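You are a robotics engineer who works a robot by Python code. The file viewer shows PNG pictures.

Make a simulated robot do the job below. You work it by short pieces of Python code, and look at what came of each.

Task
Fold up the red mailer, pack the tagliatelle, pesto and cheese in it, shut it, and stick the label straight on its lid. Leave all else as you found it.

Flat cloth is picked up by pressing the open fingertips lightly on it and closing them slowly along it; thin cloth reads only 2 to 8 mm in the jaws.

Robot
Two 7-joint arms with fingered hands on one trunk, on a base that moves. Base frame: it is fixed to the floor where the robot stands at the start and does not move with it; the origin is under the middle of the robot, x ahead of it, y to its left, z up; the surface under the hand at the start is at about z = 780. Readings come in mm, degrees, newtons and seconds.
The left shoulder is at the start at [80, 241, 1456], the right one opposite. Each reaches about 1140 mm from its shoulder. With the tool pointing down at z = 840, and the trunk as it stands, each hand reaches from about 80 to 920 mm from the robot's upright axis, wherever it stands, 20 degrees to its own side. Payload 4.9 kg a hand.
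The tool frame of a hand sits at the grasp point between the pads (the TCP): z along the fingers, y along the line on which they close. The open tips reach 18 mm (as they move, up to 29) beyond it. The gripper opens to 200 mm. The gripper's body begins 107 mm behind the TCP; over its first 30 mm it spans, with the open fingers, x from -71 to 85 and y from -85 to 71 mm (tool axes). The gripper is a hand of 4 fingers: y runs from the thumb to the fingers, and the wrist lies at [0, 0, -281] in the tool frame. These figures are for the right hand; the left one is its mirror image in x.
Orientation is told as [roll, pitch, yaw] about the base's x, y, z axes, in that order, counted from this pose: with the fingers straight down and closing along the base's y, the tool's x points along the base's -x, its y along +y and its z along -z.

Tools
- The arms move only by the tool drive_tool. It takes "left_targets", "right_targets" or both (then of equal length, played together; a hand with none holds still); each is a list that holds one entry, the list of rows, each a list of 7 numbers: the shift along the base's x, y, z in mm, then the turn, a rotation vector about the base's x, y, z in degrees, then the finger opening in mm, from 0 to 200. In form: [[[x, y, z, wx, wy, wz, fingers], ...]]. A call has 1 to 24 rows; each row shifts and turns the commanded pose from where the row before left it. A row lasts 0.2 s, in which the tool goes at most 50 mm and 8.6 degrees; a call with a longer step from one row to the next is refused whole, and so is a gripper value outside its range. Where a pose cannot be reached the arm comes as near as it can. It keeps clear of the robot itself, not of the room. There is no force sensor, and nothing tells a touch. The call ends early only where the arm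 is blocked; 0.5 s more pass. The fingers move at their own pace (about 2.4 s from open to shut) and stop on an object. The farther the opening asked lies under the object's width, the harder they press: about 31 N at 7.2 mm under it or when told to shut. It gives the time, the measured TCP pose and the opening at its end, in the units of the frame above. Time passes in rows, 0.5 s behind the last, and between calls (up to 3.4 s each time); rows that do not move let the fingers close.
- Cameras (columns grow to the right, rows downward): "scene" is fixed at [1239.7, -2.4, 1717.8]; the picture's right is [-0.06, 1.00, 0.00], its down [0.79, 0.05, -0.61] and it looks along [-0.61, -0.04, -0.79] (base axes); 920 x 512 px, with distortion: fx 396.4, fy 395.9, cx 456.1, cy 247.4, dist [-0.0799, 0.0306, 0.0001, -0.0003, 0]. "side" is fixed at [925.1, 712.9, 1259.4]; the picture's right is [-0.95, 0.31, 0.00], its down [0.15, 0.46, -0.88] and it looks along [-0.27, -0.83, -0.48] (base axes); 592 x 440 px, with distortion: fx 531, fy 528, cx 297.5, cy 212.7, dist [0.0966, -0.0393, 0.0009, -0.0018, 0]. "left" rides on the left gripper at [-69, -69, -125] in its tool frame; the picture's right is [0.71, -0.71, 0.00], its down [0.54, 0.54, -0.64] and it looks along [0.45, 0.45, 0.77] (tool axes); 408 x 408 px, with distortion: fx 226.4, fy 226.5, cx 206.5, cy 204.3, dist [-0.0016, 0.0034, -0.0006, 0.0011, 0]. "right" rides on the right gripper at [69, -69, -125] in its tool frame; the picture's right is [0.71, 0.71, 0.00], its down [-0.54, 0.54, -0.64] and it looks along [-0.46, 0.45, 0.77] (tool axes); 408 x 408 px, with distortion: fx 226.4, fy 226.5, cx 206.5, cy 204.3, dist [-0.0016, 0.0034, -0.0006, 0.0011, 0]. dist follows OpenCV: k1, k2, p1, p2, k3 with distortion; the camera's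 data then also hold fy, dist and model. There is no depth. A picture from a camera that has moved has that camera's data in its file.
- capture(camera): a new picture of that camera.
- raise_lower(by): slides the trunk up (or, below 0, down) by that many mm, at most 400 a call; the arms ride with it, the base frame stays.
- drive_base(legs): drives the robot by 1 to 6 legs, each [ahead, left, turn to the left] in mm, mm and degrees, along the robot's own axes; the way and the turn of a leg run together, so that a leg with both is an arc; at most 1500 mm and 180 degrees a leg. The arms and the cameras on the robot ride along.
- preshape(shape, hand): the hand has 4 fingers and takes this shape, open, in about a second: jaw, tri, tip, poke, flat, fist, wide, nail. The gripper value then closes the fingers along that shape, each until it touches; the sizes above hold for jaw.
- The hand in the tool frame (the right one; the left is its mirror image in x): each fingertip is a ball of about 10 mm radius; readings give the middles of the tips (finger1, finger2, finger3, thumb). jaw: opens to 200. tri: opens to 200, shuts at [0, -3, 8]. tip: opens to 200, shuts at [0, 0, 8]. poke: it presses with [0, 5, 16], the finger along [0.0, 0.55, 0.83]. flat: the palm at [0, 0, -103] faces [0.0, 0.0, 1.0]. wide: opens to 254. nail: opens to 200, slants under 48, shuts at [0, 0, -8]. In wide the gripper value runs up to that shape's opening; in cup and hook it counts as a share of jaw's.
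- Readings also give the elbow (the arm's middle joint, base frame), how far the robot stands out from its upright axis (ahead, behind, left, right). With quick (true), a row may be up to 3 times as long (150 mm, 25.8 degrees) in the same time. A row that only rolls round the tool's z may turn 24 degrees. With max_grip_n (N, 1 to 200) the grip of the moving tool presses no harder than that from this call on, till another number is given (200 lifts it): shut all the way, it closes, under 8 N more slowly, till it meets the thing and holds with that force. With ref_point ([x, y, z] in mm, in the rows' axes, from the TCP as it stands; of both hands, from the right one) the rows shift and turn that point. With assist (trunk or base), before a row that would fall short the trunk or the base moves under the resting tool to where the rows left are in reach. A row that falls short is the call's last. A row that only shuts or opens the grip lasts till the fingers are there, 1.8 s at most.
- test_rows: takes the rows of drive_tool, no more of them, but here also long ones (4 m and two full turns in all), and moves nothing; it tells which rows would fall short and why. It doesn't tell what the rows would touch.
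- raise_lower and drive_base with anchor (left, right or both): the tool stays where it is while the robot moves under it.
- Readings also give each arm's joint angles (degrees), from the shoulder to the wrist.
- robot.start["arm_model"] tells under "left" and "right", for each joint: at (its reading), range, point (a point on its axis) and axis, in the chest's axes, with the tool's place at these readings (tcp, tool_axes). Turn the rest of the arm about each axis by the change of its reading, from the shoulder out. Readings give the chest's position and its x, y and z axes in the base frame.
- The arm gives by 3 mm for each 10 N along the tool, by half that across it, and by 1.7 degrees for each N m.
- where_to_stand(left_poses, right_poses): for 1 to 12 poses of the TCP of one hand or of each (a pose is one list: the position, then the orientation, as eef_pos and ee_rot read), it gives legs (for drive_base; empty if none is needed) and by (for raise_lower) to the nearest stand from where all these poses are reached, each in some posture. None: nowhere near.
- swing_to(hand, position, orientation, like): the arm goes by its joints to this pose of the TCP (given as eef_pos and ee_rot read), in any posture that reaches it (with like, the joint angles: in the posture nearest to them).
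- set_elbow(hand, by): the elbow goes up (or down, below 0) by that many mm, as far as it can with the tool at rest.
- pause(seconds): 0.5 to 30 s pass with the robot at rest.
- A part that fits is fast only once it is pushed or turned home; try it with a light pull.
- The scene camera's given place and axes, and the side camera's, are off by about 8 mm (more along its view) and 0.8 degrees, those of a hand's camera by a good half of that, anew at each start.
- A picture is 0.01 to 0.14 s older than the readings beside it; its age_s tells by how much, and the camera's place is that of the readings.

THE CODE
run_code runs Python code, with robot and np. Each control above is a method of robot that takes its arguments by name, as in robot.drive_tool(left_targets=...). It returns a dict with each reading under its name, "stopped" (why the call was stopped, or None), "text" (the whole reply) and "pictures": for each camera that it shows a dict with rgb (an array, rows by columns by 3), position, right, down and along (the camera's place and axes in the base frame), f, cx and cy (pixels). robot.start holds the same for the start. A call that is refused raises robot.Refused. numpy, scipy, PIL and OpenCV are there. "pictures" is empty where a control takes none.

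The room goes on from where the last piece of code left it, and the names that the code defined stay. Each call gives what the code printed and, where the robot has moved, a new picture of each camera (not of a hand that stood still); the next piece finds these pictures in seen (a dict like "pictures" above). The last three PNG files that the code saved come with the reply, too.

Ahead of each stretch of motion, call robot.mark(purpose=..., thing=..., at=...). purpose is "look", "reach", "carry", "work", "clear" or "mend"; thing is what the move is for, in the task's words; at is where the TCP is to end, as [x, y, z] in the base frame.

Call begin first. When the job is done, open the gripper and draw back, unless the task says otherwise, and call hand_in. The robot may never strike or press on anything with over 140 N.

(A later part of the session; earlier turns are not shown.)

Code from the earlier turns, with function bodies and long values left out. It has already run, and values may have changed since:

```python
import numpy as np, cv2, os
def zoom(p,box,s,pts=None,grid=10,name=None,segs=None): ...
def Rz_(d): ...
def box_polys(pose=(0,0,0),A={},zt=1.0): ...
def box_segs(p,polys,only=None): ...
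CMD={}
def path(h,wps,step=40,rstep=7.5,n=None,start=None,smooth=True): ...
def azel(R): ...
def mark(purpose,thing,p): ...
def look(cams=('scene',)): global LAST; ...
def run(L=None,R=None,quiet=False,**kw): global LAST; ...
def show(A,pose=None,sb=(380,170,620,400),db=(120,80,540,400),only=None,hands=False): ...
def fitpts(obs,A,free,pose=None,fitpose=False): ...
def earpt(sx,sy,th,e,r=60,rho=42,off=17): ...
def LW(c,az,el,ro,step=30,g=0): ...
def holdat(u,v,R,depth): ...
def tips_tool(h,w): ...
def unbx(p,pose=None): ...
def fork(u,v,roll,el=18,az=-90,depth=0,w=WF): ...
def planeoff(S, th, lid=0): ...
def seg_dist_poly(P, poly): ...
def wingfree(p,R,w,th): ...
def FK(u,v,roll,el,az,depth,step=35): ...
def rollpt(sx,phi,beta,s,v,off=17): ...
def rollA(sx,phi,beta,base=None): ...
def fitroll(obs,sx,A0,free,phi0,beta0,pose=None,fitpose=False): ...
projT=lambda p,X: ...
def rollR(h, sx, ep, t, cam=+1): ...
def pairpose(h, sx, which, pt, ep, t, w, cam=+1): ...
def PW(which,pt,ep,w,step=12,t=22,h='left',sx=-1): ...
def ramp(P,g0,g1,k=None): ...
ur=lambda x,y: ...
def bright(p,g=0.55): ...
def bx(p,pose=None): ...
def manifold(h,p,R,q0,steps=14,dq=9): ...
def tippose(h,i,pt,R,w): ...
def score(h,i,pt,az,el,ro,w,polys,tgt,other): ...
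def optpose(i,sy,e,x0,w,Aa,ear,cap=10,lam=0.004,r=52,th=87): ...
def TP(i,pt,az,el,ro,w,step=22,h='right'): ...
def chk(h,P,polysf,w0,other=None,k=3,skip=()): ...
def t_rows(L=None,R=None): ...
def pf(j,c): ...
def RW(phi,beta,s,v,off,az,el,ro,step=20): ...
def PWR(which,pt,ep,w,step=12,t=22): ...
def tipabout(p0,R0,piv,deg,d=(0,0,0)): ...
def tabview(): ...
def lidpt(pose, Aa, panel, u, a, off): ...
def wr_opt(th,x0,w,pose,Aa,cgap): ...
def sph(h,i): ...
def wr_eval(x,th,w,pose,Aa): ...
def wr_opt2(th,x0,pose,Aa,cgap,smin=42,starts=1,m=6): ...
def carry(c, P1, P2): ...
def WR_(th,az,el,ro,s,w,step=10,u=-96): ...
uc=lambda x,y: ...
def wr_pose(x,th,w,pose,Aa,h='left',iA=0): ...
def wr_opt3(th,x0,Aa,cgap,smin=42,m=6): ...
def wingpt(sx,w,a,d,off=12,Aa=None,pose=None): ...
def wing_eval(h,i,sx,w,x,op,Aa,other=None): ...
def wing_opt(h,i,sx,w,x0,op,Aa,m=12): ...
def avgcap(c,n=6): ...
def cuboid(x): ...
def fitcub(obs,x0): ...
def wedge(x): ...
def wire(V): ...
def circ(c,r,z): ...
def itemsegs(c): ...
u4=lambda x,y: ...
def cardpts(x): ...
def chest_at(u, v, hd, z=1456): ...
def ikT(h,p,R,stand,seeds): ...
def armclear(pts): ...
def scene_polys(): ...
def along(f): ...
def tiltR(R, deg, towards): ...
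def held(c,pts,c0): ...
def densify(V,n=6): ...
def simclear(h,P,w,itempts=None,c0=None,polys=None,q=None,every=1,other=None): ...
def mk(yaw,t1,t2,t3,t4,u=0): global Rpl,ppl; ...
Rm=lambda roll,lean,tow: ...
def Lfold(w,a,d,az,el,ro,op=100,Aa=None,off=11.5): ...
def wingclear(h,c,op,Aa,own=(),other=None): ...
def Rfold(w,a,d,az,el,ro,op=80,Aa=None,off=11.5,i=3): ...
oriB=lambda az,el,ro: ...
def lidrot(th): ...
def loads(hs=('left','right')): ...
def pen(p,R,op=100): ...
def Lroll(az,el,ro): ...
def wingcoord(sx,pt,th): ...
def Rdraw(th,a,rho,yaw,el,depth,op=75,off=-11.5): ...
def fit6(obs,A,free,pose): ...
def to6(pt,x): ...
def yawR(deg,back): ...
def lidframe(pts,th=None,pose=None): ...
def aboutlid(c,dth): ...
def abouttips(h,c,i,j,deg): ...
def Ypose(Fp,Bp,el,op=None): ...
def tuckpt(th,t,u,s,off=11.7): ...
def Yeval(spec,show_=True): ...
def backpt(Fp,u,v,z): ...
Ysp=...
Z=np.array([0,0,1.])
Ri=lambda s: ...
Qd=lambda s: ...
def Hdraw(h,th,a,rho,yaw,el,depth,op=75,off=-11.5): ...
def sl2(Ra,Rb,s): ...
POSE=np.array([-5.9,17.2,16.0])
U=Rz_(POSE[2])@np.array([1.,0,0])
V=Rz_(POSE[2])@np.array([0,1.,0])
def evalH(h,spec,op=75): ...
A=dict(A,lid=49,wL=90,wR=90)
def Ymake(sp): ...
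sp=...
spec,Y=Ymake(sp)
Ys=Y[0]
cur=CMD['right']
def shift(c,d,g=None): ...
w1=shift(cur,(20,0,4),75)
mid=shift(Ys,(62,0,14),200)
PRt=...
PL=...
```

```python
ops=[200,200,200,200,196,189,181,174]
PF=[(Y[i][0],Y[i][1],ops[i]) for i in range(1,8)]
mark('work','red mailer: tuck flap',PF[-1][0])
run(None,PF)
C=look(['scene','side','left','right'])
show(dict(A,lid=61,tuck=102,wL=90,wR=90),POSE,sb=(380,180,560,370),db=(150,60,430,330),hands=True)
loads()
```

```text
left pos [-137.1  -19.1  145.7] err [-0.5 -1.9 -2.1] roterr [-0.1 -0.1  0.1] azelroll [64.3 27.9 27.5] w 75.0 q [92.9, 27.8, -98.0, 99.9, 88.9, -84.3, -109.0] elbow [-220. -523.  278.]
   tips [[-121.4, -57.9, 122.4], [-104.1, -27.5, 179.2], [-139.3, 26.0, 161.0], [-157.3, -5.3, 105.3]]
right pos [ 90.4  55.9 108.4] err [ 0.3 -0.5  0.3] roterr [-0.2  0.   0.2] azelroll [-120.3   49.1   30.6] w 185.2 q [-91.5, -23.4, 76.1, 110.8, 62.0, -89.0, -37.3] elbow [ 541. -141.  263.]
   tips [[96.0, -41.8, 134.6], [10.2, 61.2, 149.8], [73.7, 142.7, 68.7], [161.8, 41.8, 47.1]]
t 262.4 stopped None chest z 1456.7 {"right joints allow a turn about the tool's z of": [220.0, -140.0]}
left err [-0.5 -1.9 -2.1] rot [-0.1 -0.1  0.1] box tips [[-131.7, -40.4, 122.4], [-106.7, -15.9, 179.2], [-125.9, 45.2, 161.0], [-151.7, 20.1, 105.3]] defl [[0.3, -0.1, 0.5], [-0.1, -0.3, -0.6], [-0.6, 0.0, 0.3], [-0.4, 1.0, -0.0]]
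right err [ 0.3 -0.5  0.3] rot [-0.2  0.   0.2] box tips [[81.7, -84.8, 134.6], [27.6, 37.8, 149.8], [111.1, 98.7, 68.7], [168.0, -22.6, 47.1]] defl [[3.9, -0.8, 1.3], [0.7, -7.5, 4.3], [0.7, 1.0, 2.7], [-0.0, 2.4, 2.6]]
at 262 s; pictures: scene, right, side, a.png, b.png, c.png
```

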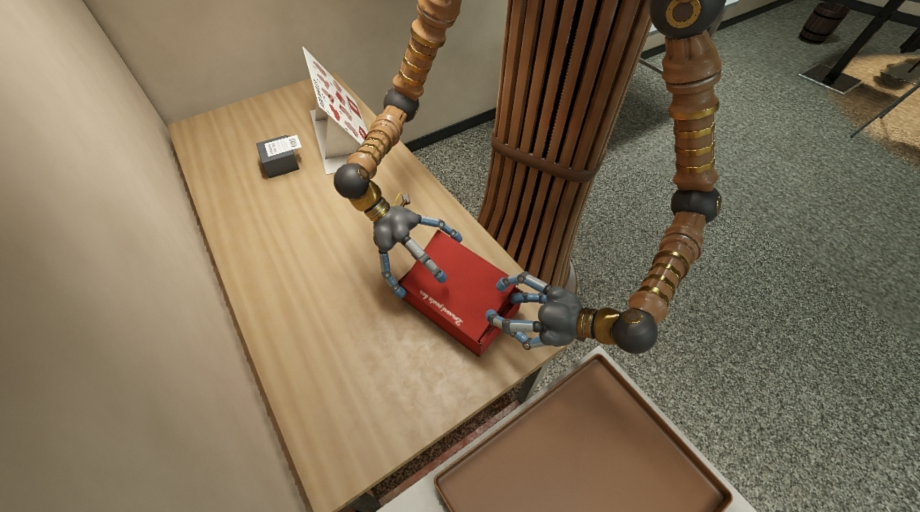

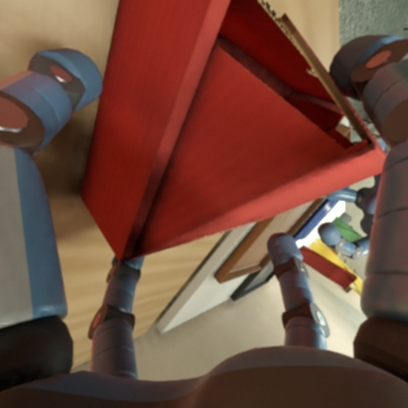

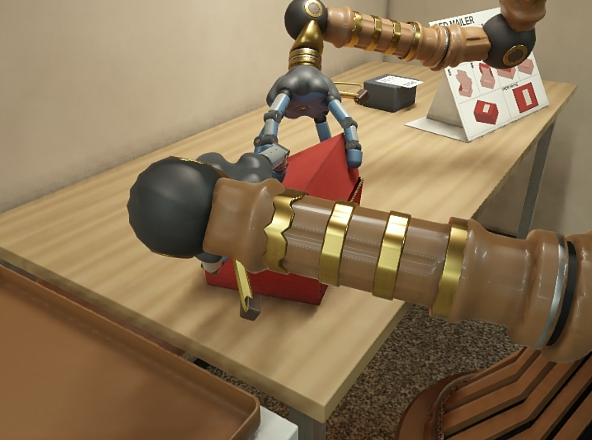

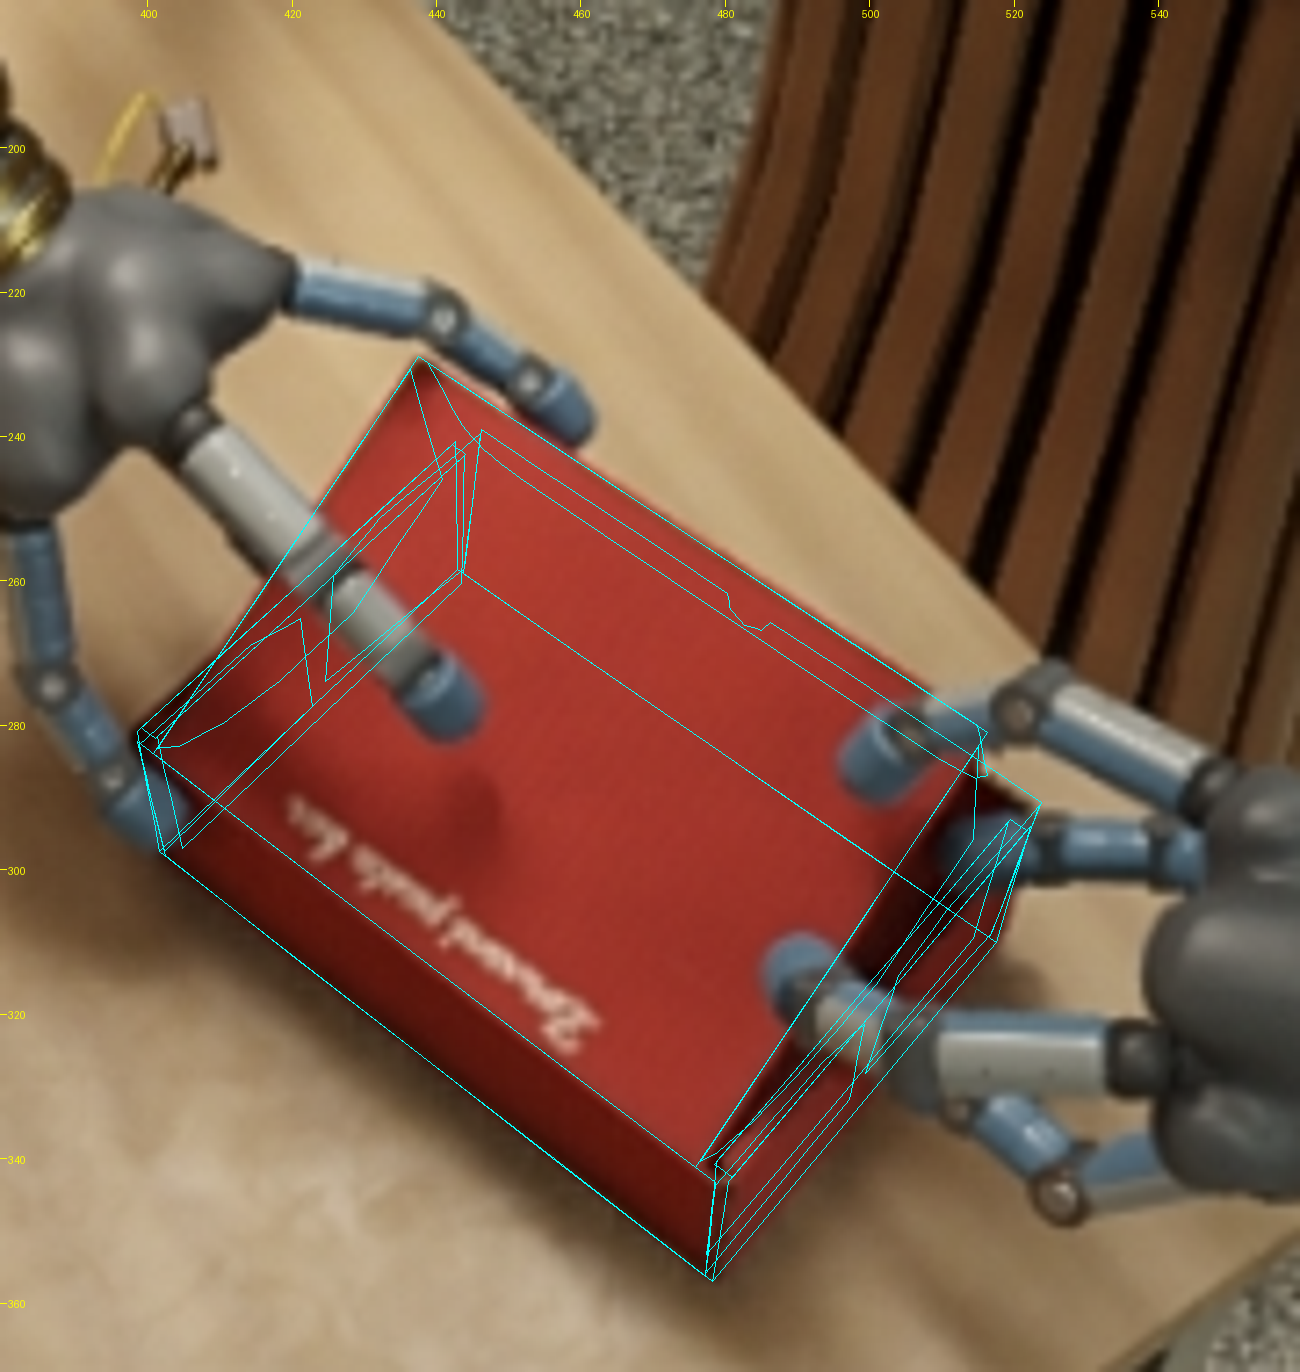

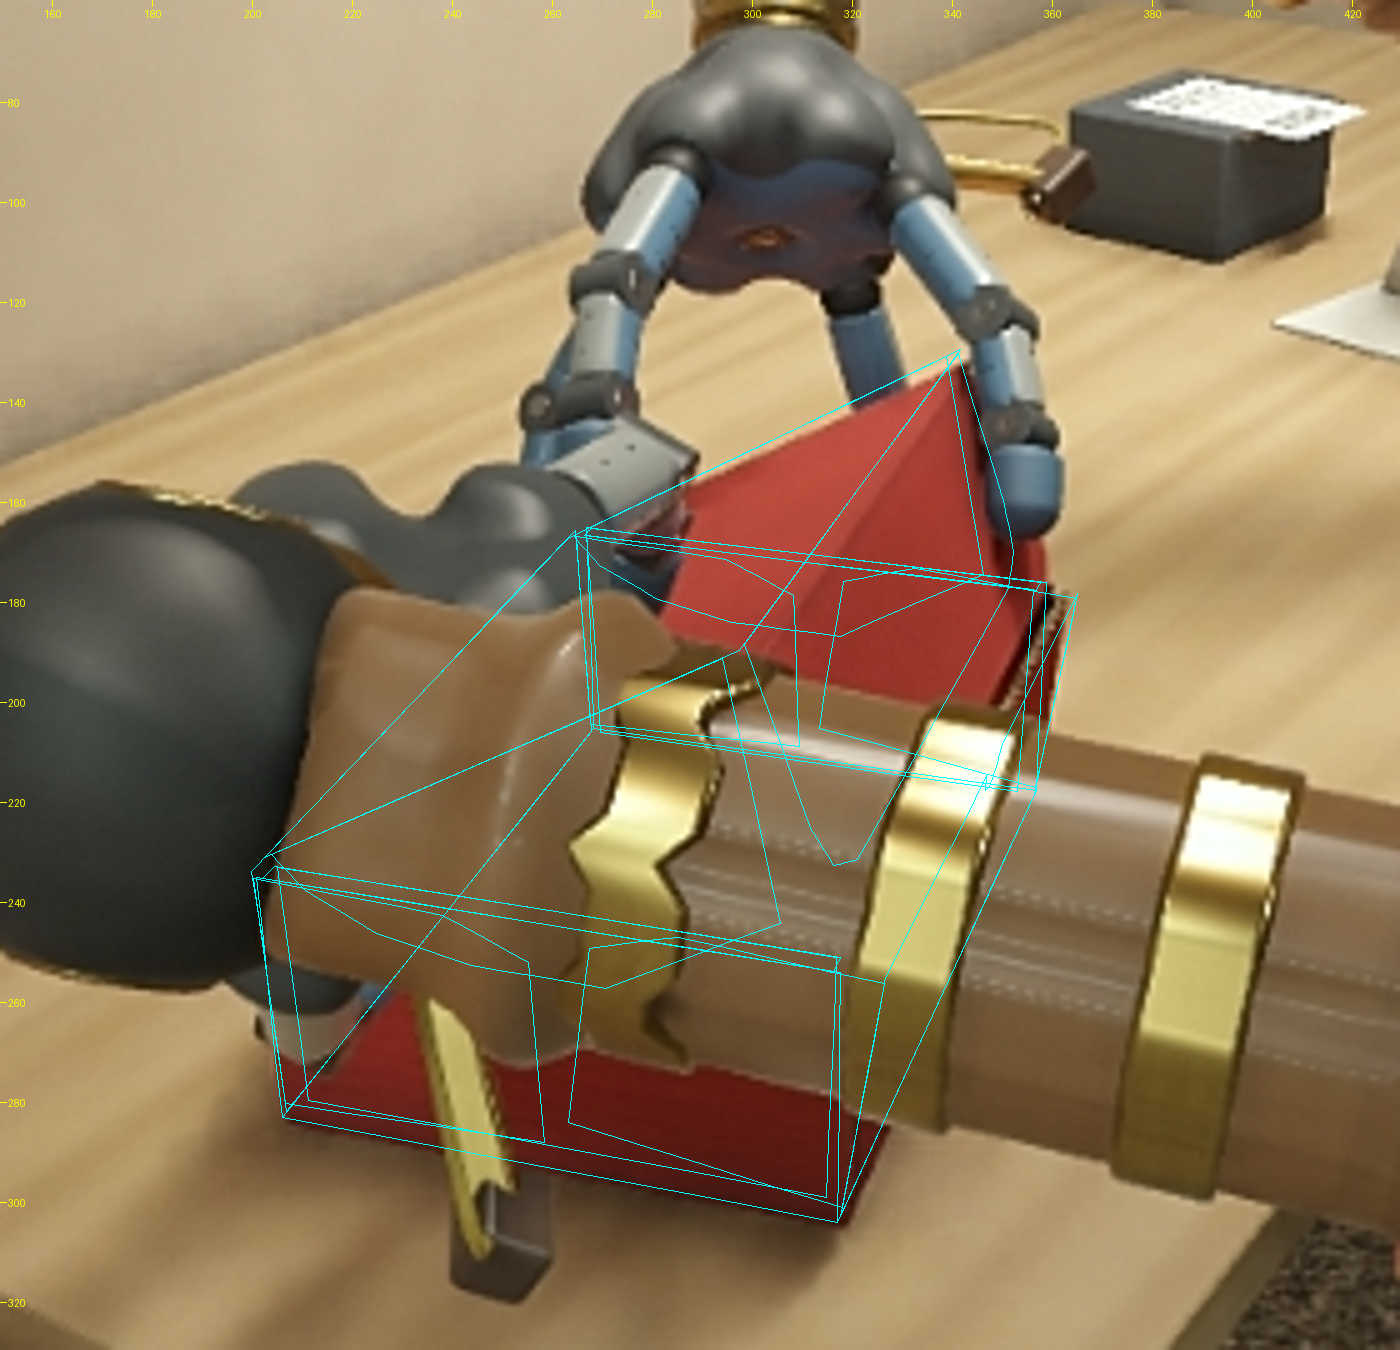

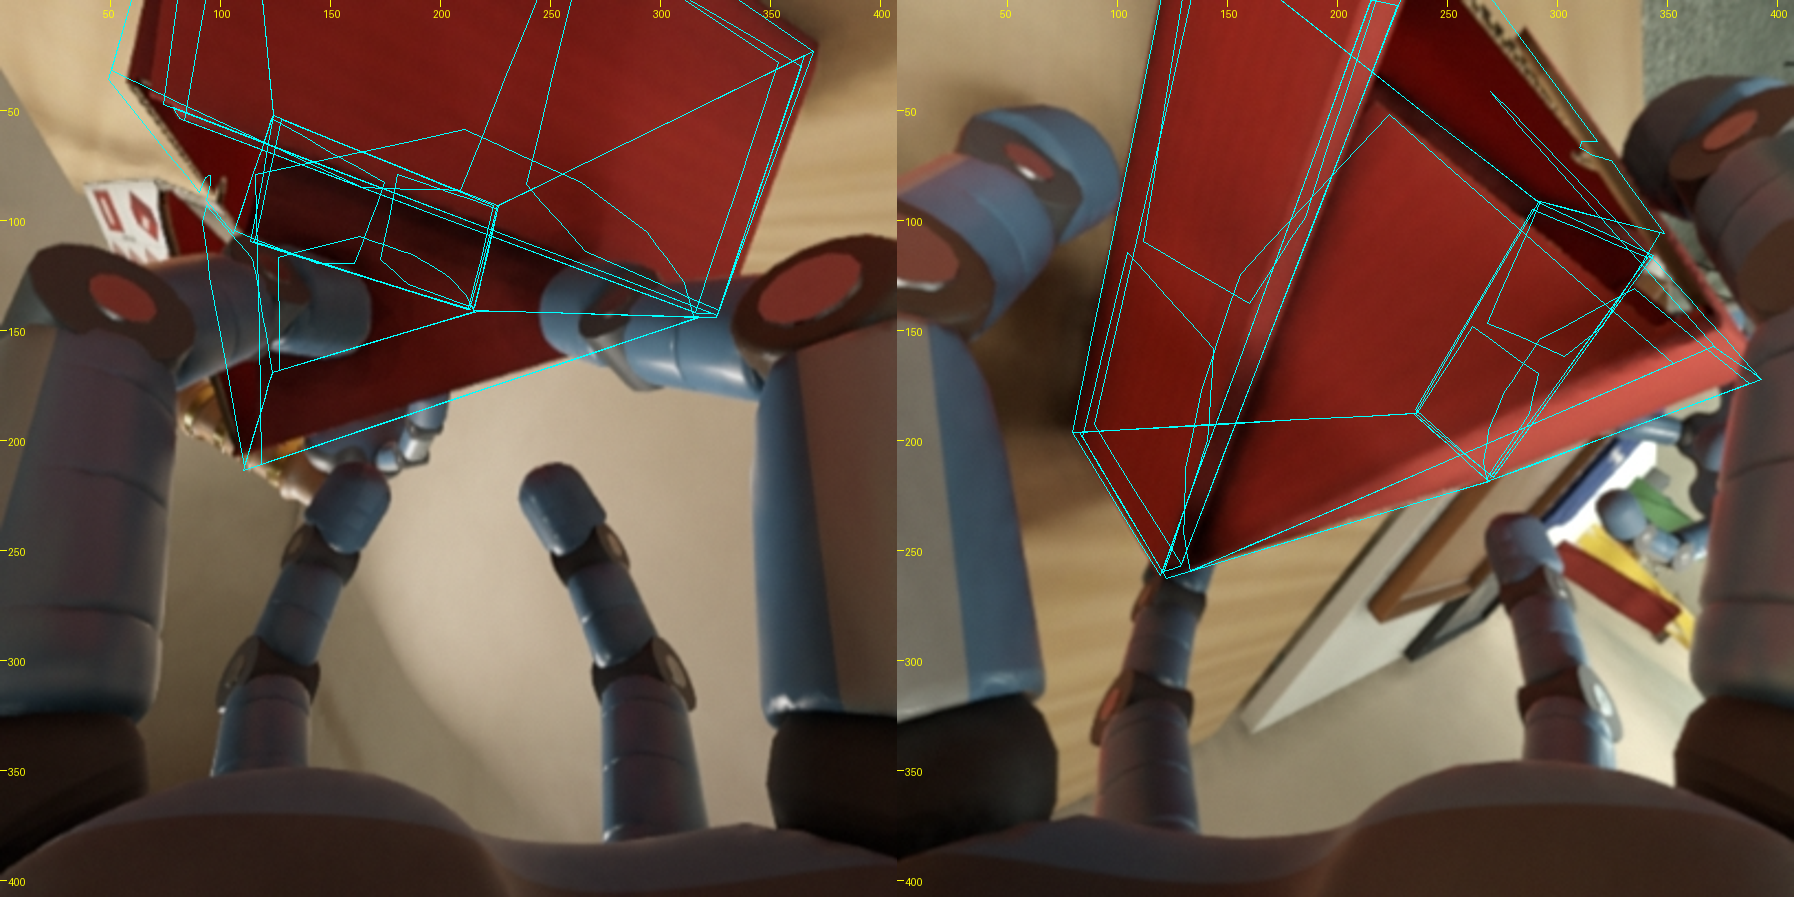

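```python
zoom(C['right'],(220,0,408,190),7,name='a.png',grid=20)
zoom(C['left'],(30,10,190,230),6.5,name='b.png',grid=20)
zoom(C['side'],(300,120,390,215),14,name='c.png',grid=10)
```

```text
at 262 s; pictures: a.png, b.png, c.png
```

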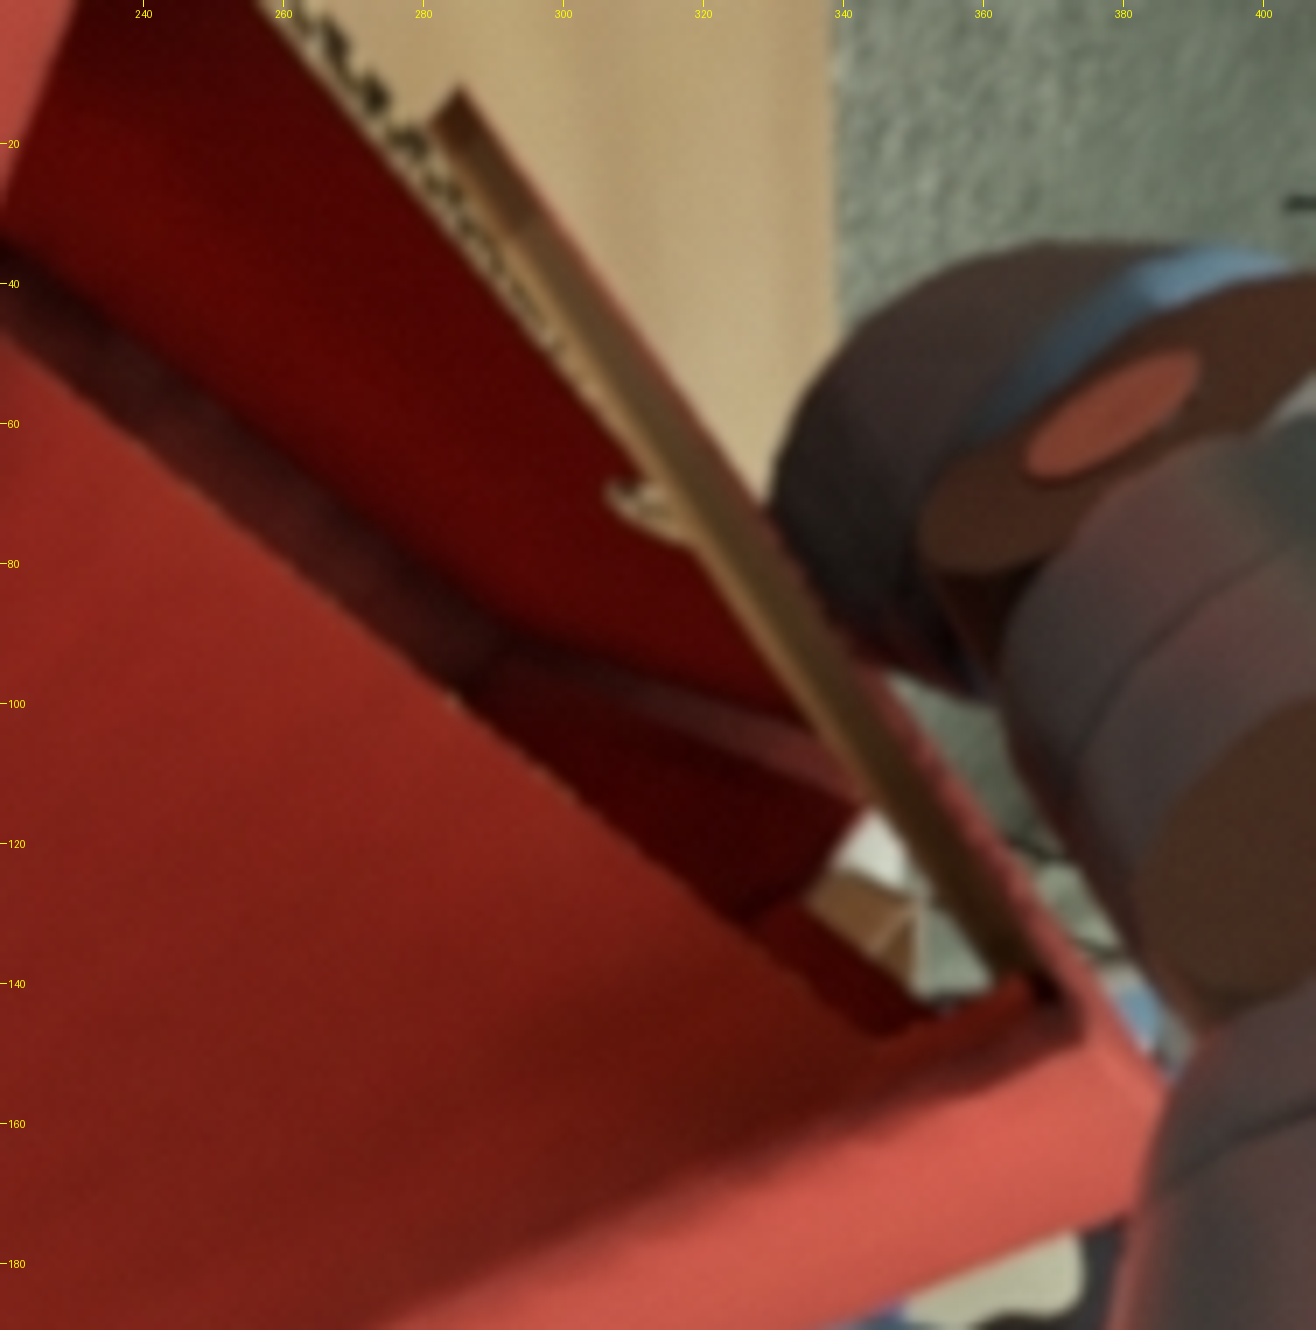

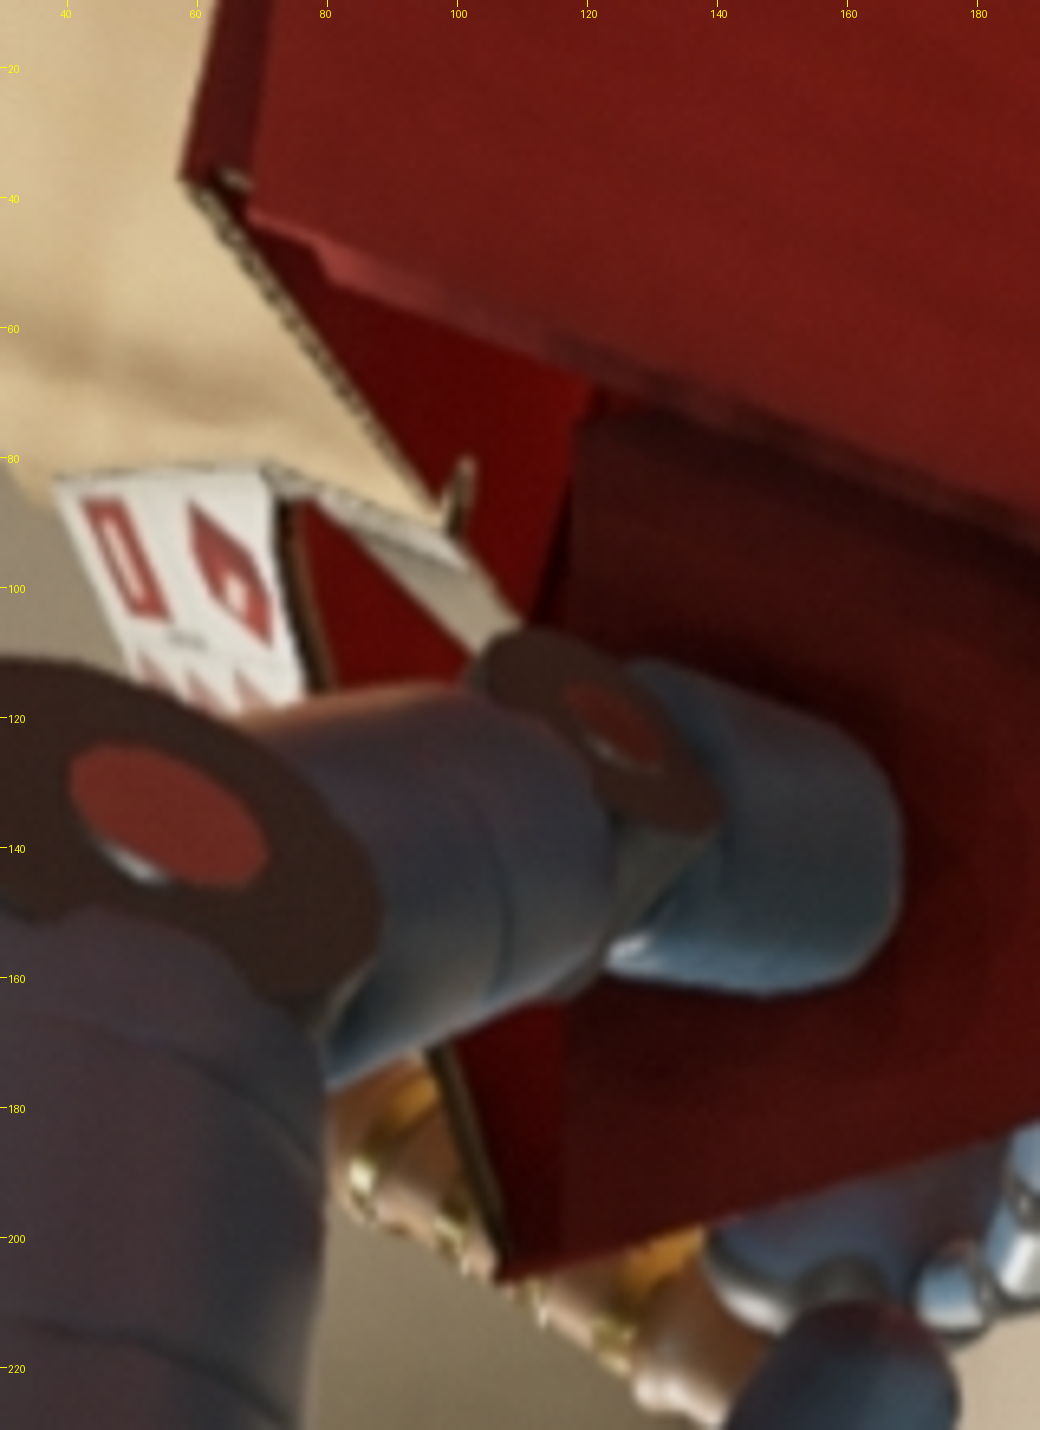

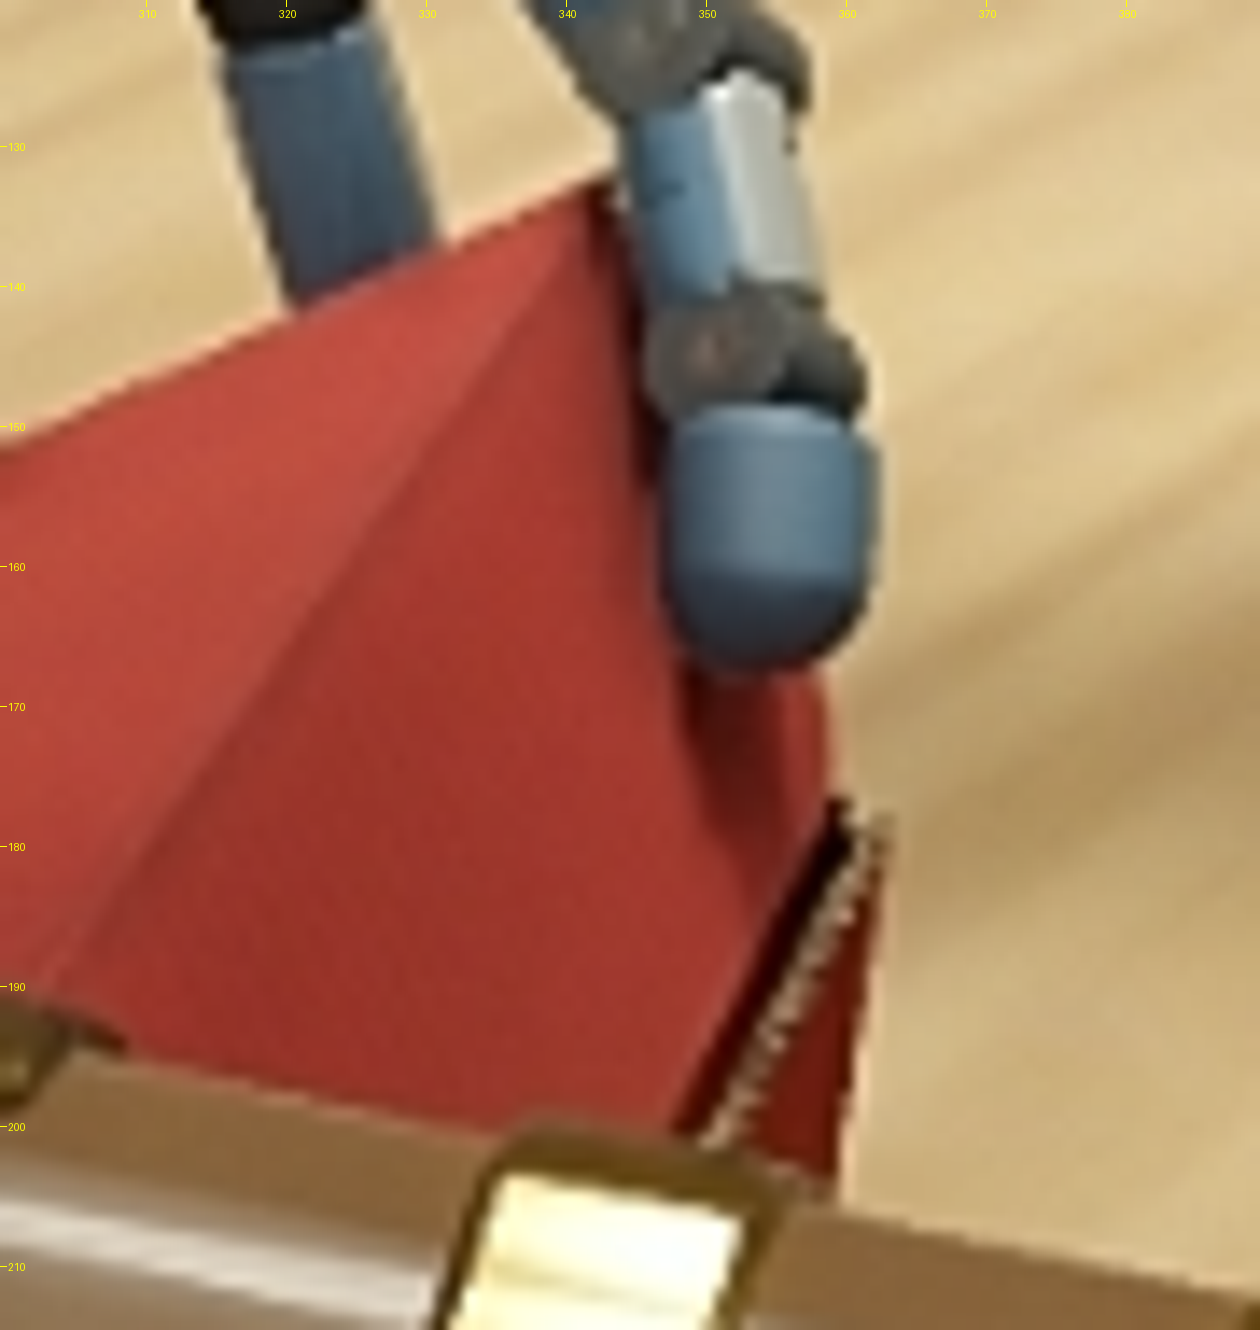

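```python
P_,Ts_=box_polys(POSE,A)
for k in('F','tuck','B'):
    print(k,[np.linalg.solve(Ts_[k],np.r_[p,1])[:2].round(1).tolist() for p in P_[k]])
```

```text
F [[-129.0, -86.0], [-129.0, -169.0], [-10.0, -169.0], [-7.0, -162.0], [0.0, -159.0], [7.0, -162.0], [10.0, -169.0], [129.0, -169.0], [129.0, -86.0]]
tuck [[-117.0, 337.5], [-117.0, 392.8], [-111.0, 407.8], [-95.0, 414.8], [95.0, 414.8], [111.0, 407.8], [117.0, 392.8], [117.0, 337.5]]
B [[-129.0, 86.0], [-129.0, 169.5], [129.0, 169.5], [129.0, 86.0]]
at 262 s; pictures: none, as the robot has not moved
```

```python
obs=[('left','F',(-129,-169),(59,37.5)),('left','F',(0,-159),(101.5,80)),('left','tuck',(-95,414.8),(75.5,86)),('left','lid',(-121,337.5),(108,206)),('left','B',(-129,86),(371,21)),
('right','tuck',(95,414.8),(283,15)),('right','lid',(121,337.5),(371,145)),('right','F',(0,-159),(306.5,70)),('right','B',(129,169.5),(123,261)),('right','B',(129,86),(84,197)),
('side','lid',(121,337.5),(342,133)),('side','F',(129,-169),(362,179)),('scene','lid',(121,337.5),(438,229.5)),('scene','B',(-129,86),(477.5,357))]
Af,Pf=fitpts(obs,dict(A,lid=62,tuck=93),['lid','tuck','F'],POSE,True)
Pp,Tp=box_polys((0,0,0),Af)
print('tuck tip',(Tp['tuck']@[0,414.8,0,1])[:3].round(1),'F top',(Tp['F']@[50,-169,0,1])[:3].round(1))
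fit6(obs,Af,['lid','tuck','F'],Pf)
q=robot.capture(camera='right'); LAST=q; loads(('right',))
show(Af,Pf,sb=(380,180,560,370),db=(150,60,430,330),hands=True)
```

```text
{'lid': 62.7, 'tuck': 93.6, 'F': 85.0} [-6.9 16.8 16. ] [-0.3  2.8 -2.4  1.  -0.2 -0.6 -0.4  1.4 -4.   3.4  4.5  8.6 -6.1 -0.4  1.7  2.   0.5  1.4  0.  -1.   1.1 -0.8  0.6 -1.   0.6  0.2  0.1 -0.4]
tuck tip [  0.  -91.1  97. ] F top [ 50.  -93.2  83.7]
{'lid': 62.1, 'tuck': 94.2, 'F': 85.6} u,v,yaw,rx,ry,z [-6.2 16.4 16.1  0.1 -0.2 -1.2] [ 0.4 -0.5 -2.  -0.3 -0.2 -1.1 -1.   0.7 -4.6  0.9  4.2  8.5 -5.3 -0.   0.1  1.4  0.   0.3 -0.7 -1.8  1.1 -1.   0.4 -0.6  0.5  0.1  0.1 -0.6]
Traceback (most recent call last):
  File "code237", line 9, in <module>
    q=robot.capture(camera='right'); LAST=q; loads(('right',))
                                             ~~~~~^^^^^^^^^^^^
  File "code203", line 3, in loads
    p,R=meas(h); w=CMD[h][2]; act=tipsT(h)
        ~~~~^^^
  File "code10", line 7, in meas
    r=r or LAST; return B(r[h+'_eef_pos']), BM@Rtool(r[h+'_ee_rot'])
                          ~^^^^^^^^^^^^^^
KeyError: 'right_eef_pos'
at 264 s; pictures: none, as the robot has not moved
```

```python
LAST=robot.pause(seconds=0.5)
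loads(); print(LAST['right_gripper'] if 'right_gripper' in LAST else [k for k in LAST if 'right' in k])
C=look(['scene','side','left','right'])
zoom(C['right'],(220,0,408,190),7,name='a.png',grid=20,segs=box_segs(C['right'],box_polys(Pf,Af)[0],None))
zoom(C['left'],(30,10,190,230),6.5,name='b.png',grid=20,segs=box_segs(C['left'],box_polys(Pf,Af)[0],None))
zoom(C['side'],(300,120,390,215),14,name='c.png',grid=10,segs=box_segs(C['side'],box_polys(Pf,Af)[0],None))
```

```text
left err [-0.2 -2.  -1.9] rot [-0.1 -0.1  0.2] box tips [[-131.8, -41.5, 121.7], [-106.4, -16.0, 179.4], [-125.7, 45.1, 161.2], [-151.5, 19.8, 105.5]] defl [[-0.9, -0.6, 0.4], [-0.1, -0.3, -0.6], [-0.6, 0.0, 0.3], [-0.4, 1.0, -0.0]]
right err [-0.7 -0.7  1.7] rot [-0.2 -0.1 -0. ] box tips [[81.8, -85.1, 139.8], [24.7, 42.4, 157.8], [113.7, 100.4, 72.4], [170.2, -23.0, 49.2]] defl [[5.3, 0.0, -2.5], [-0.6, -0.8, -0.3], [-0.6, 0.5, -1.3], [-0.2, 0.2, 0.1]]
['right_eef_pos', 'right_ee_rot', 'right_gripper_width', 'right_shape', 'right_fingertips', 'right_joint angles', 'right_elbow']
at 264 s; pictures: scene, right, side, a.png, b.png, c.png
```

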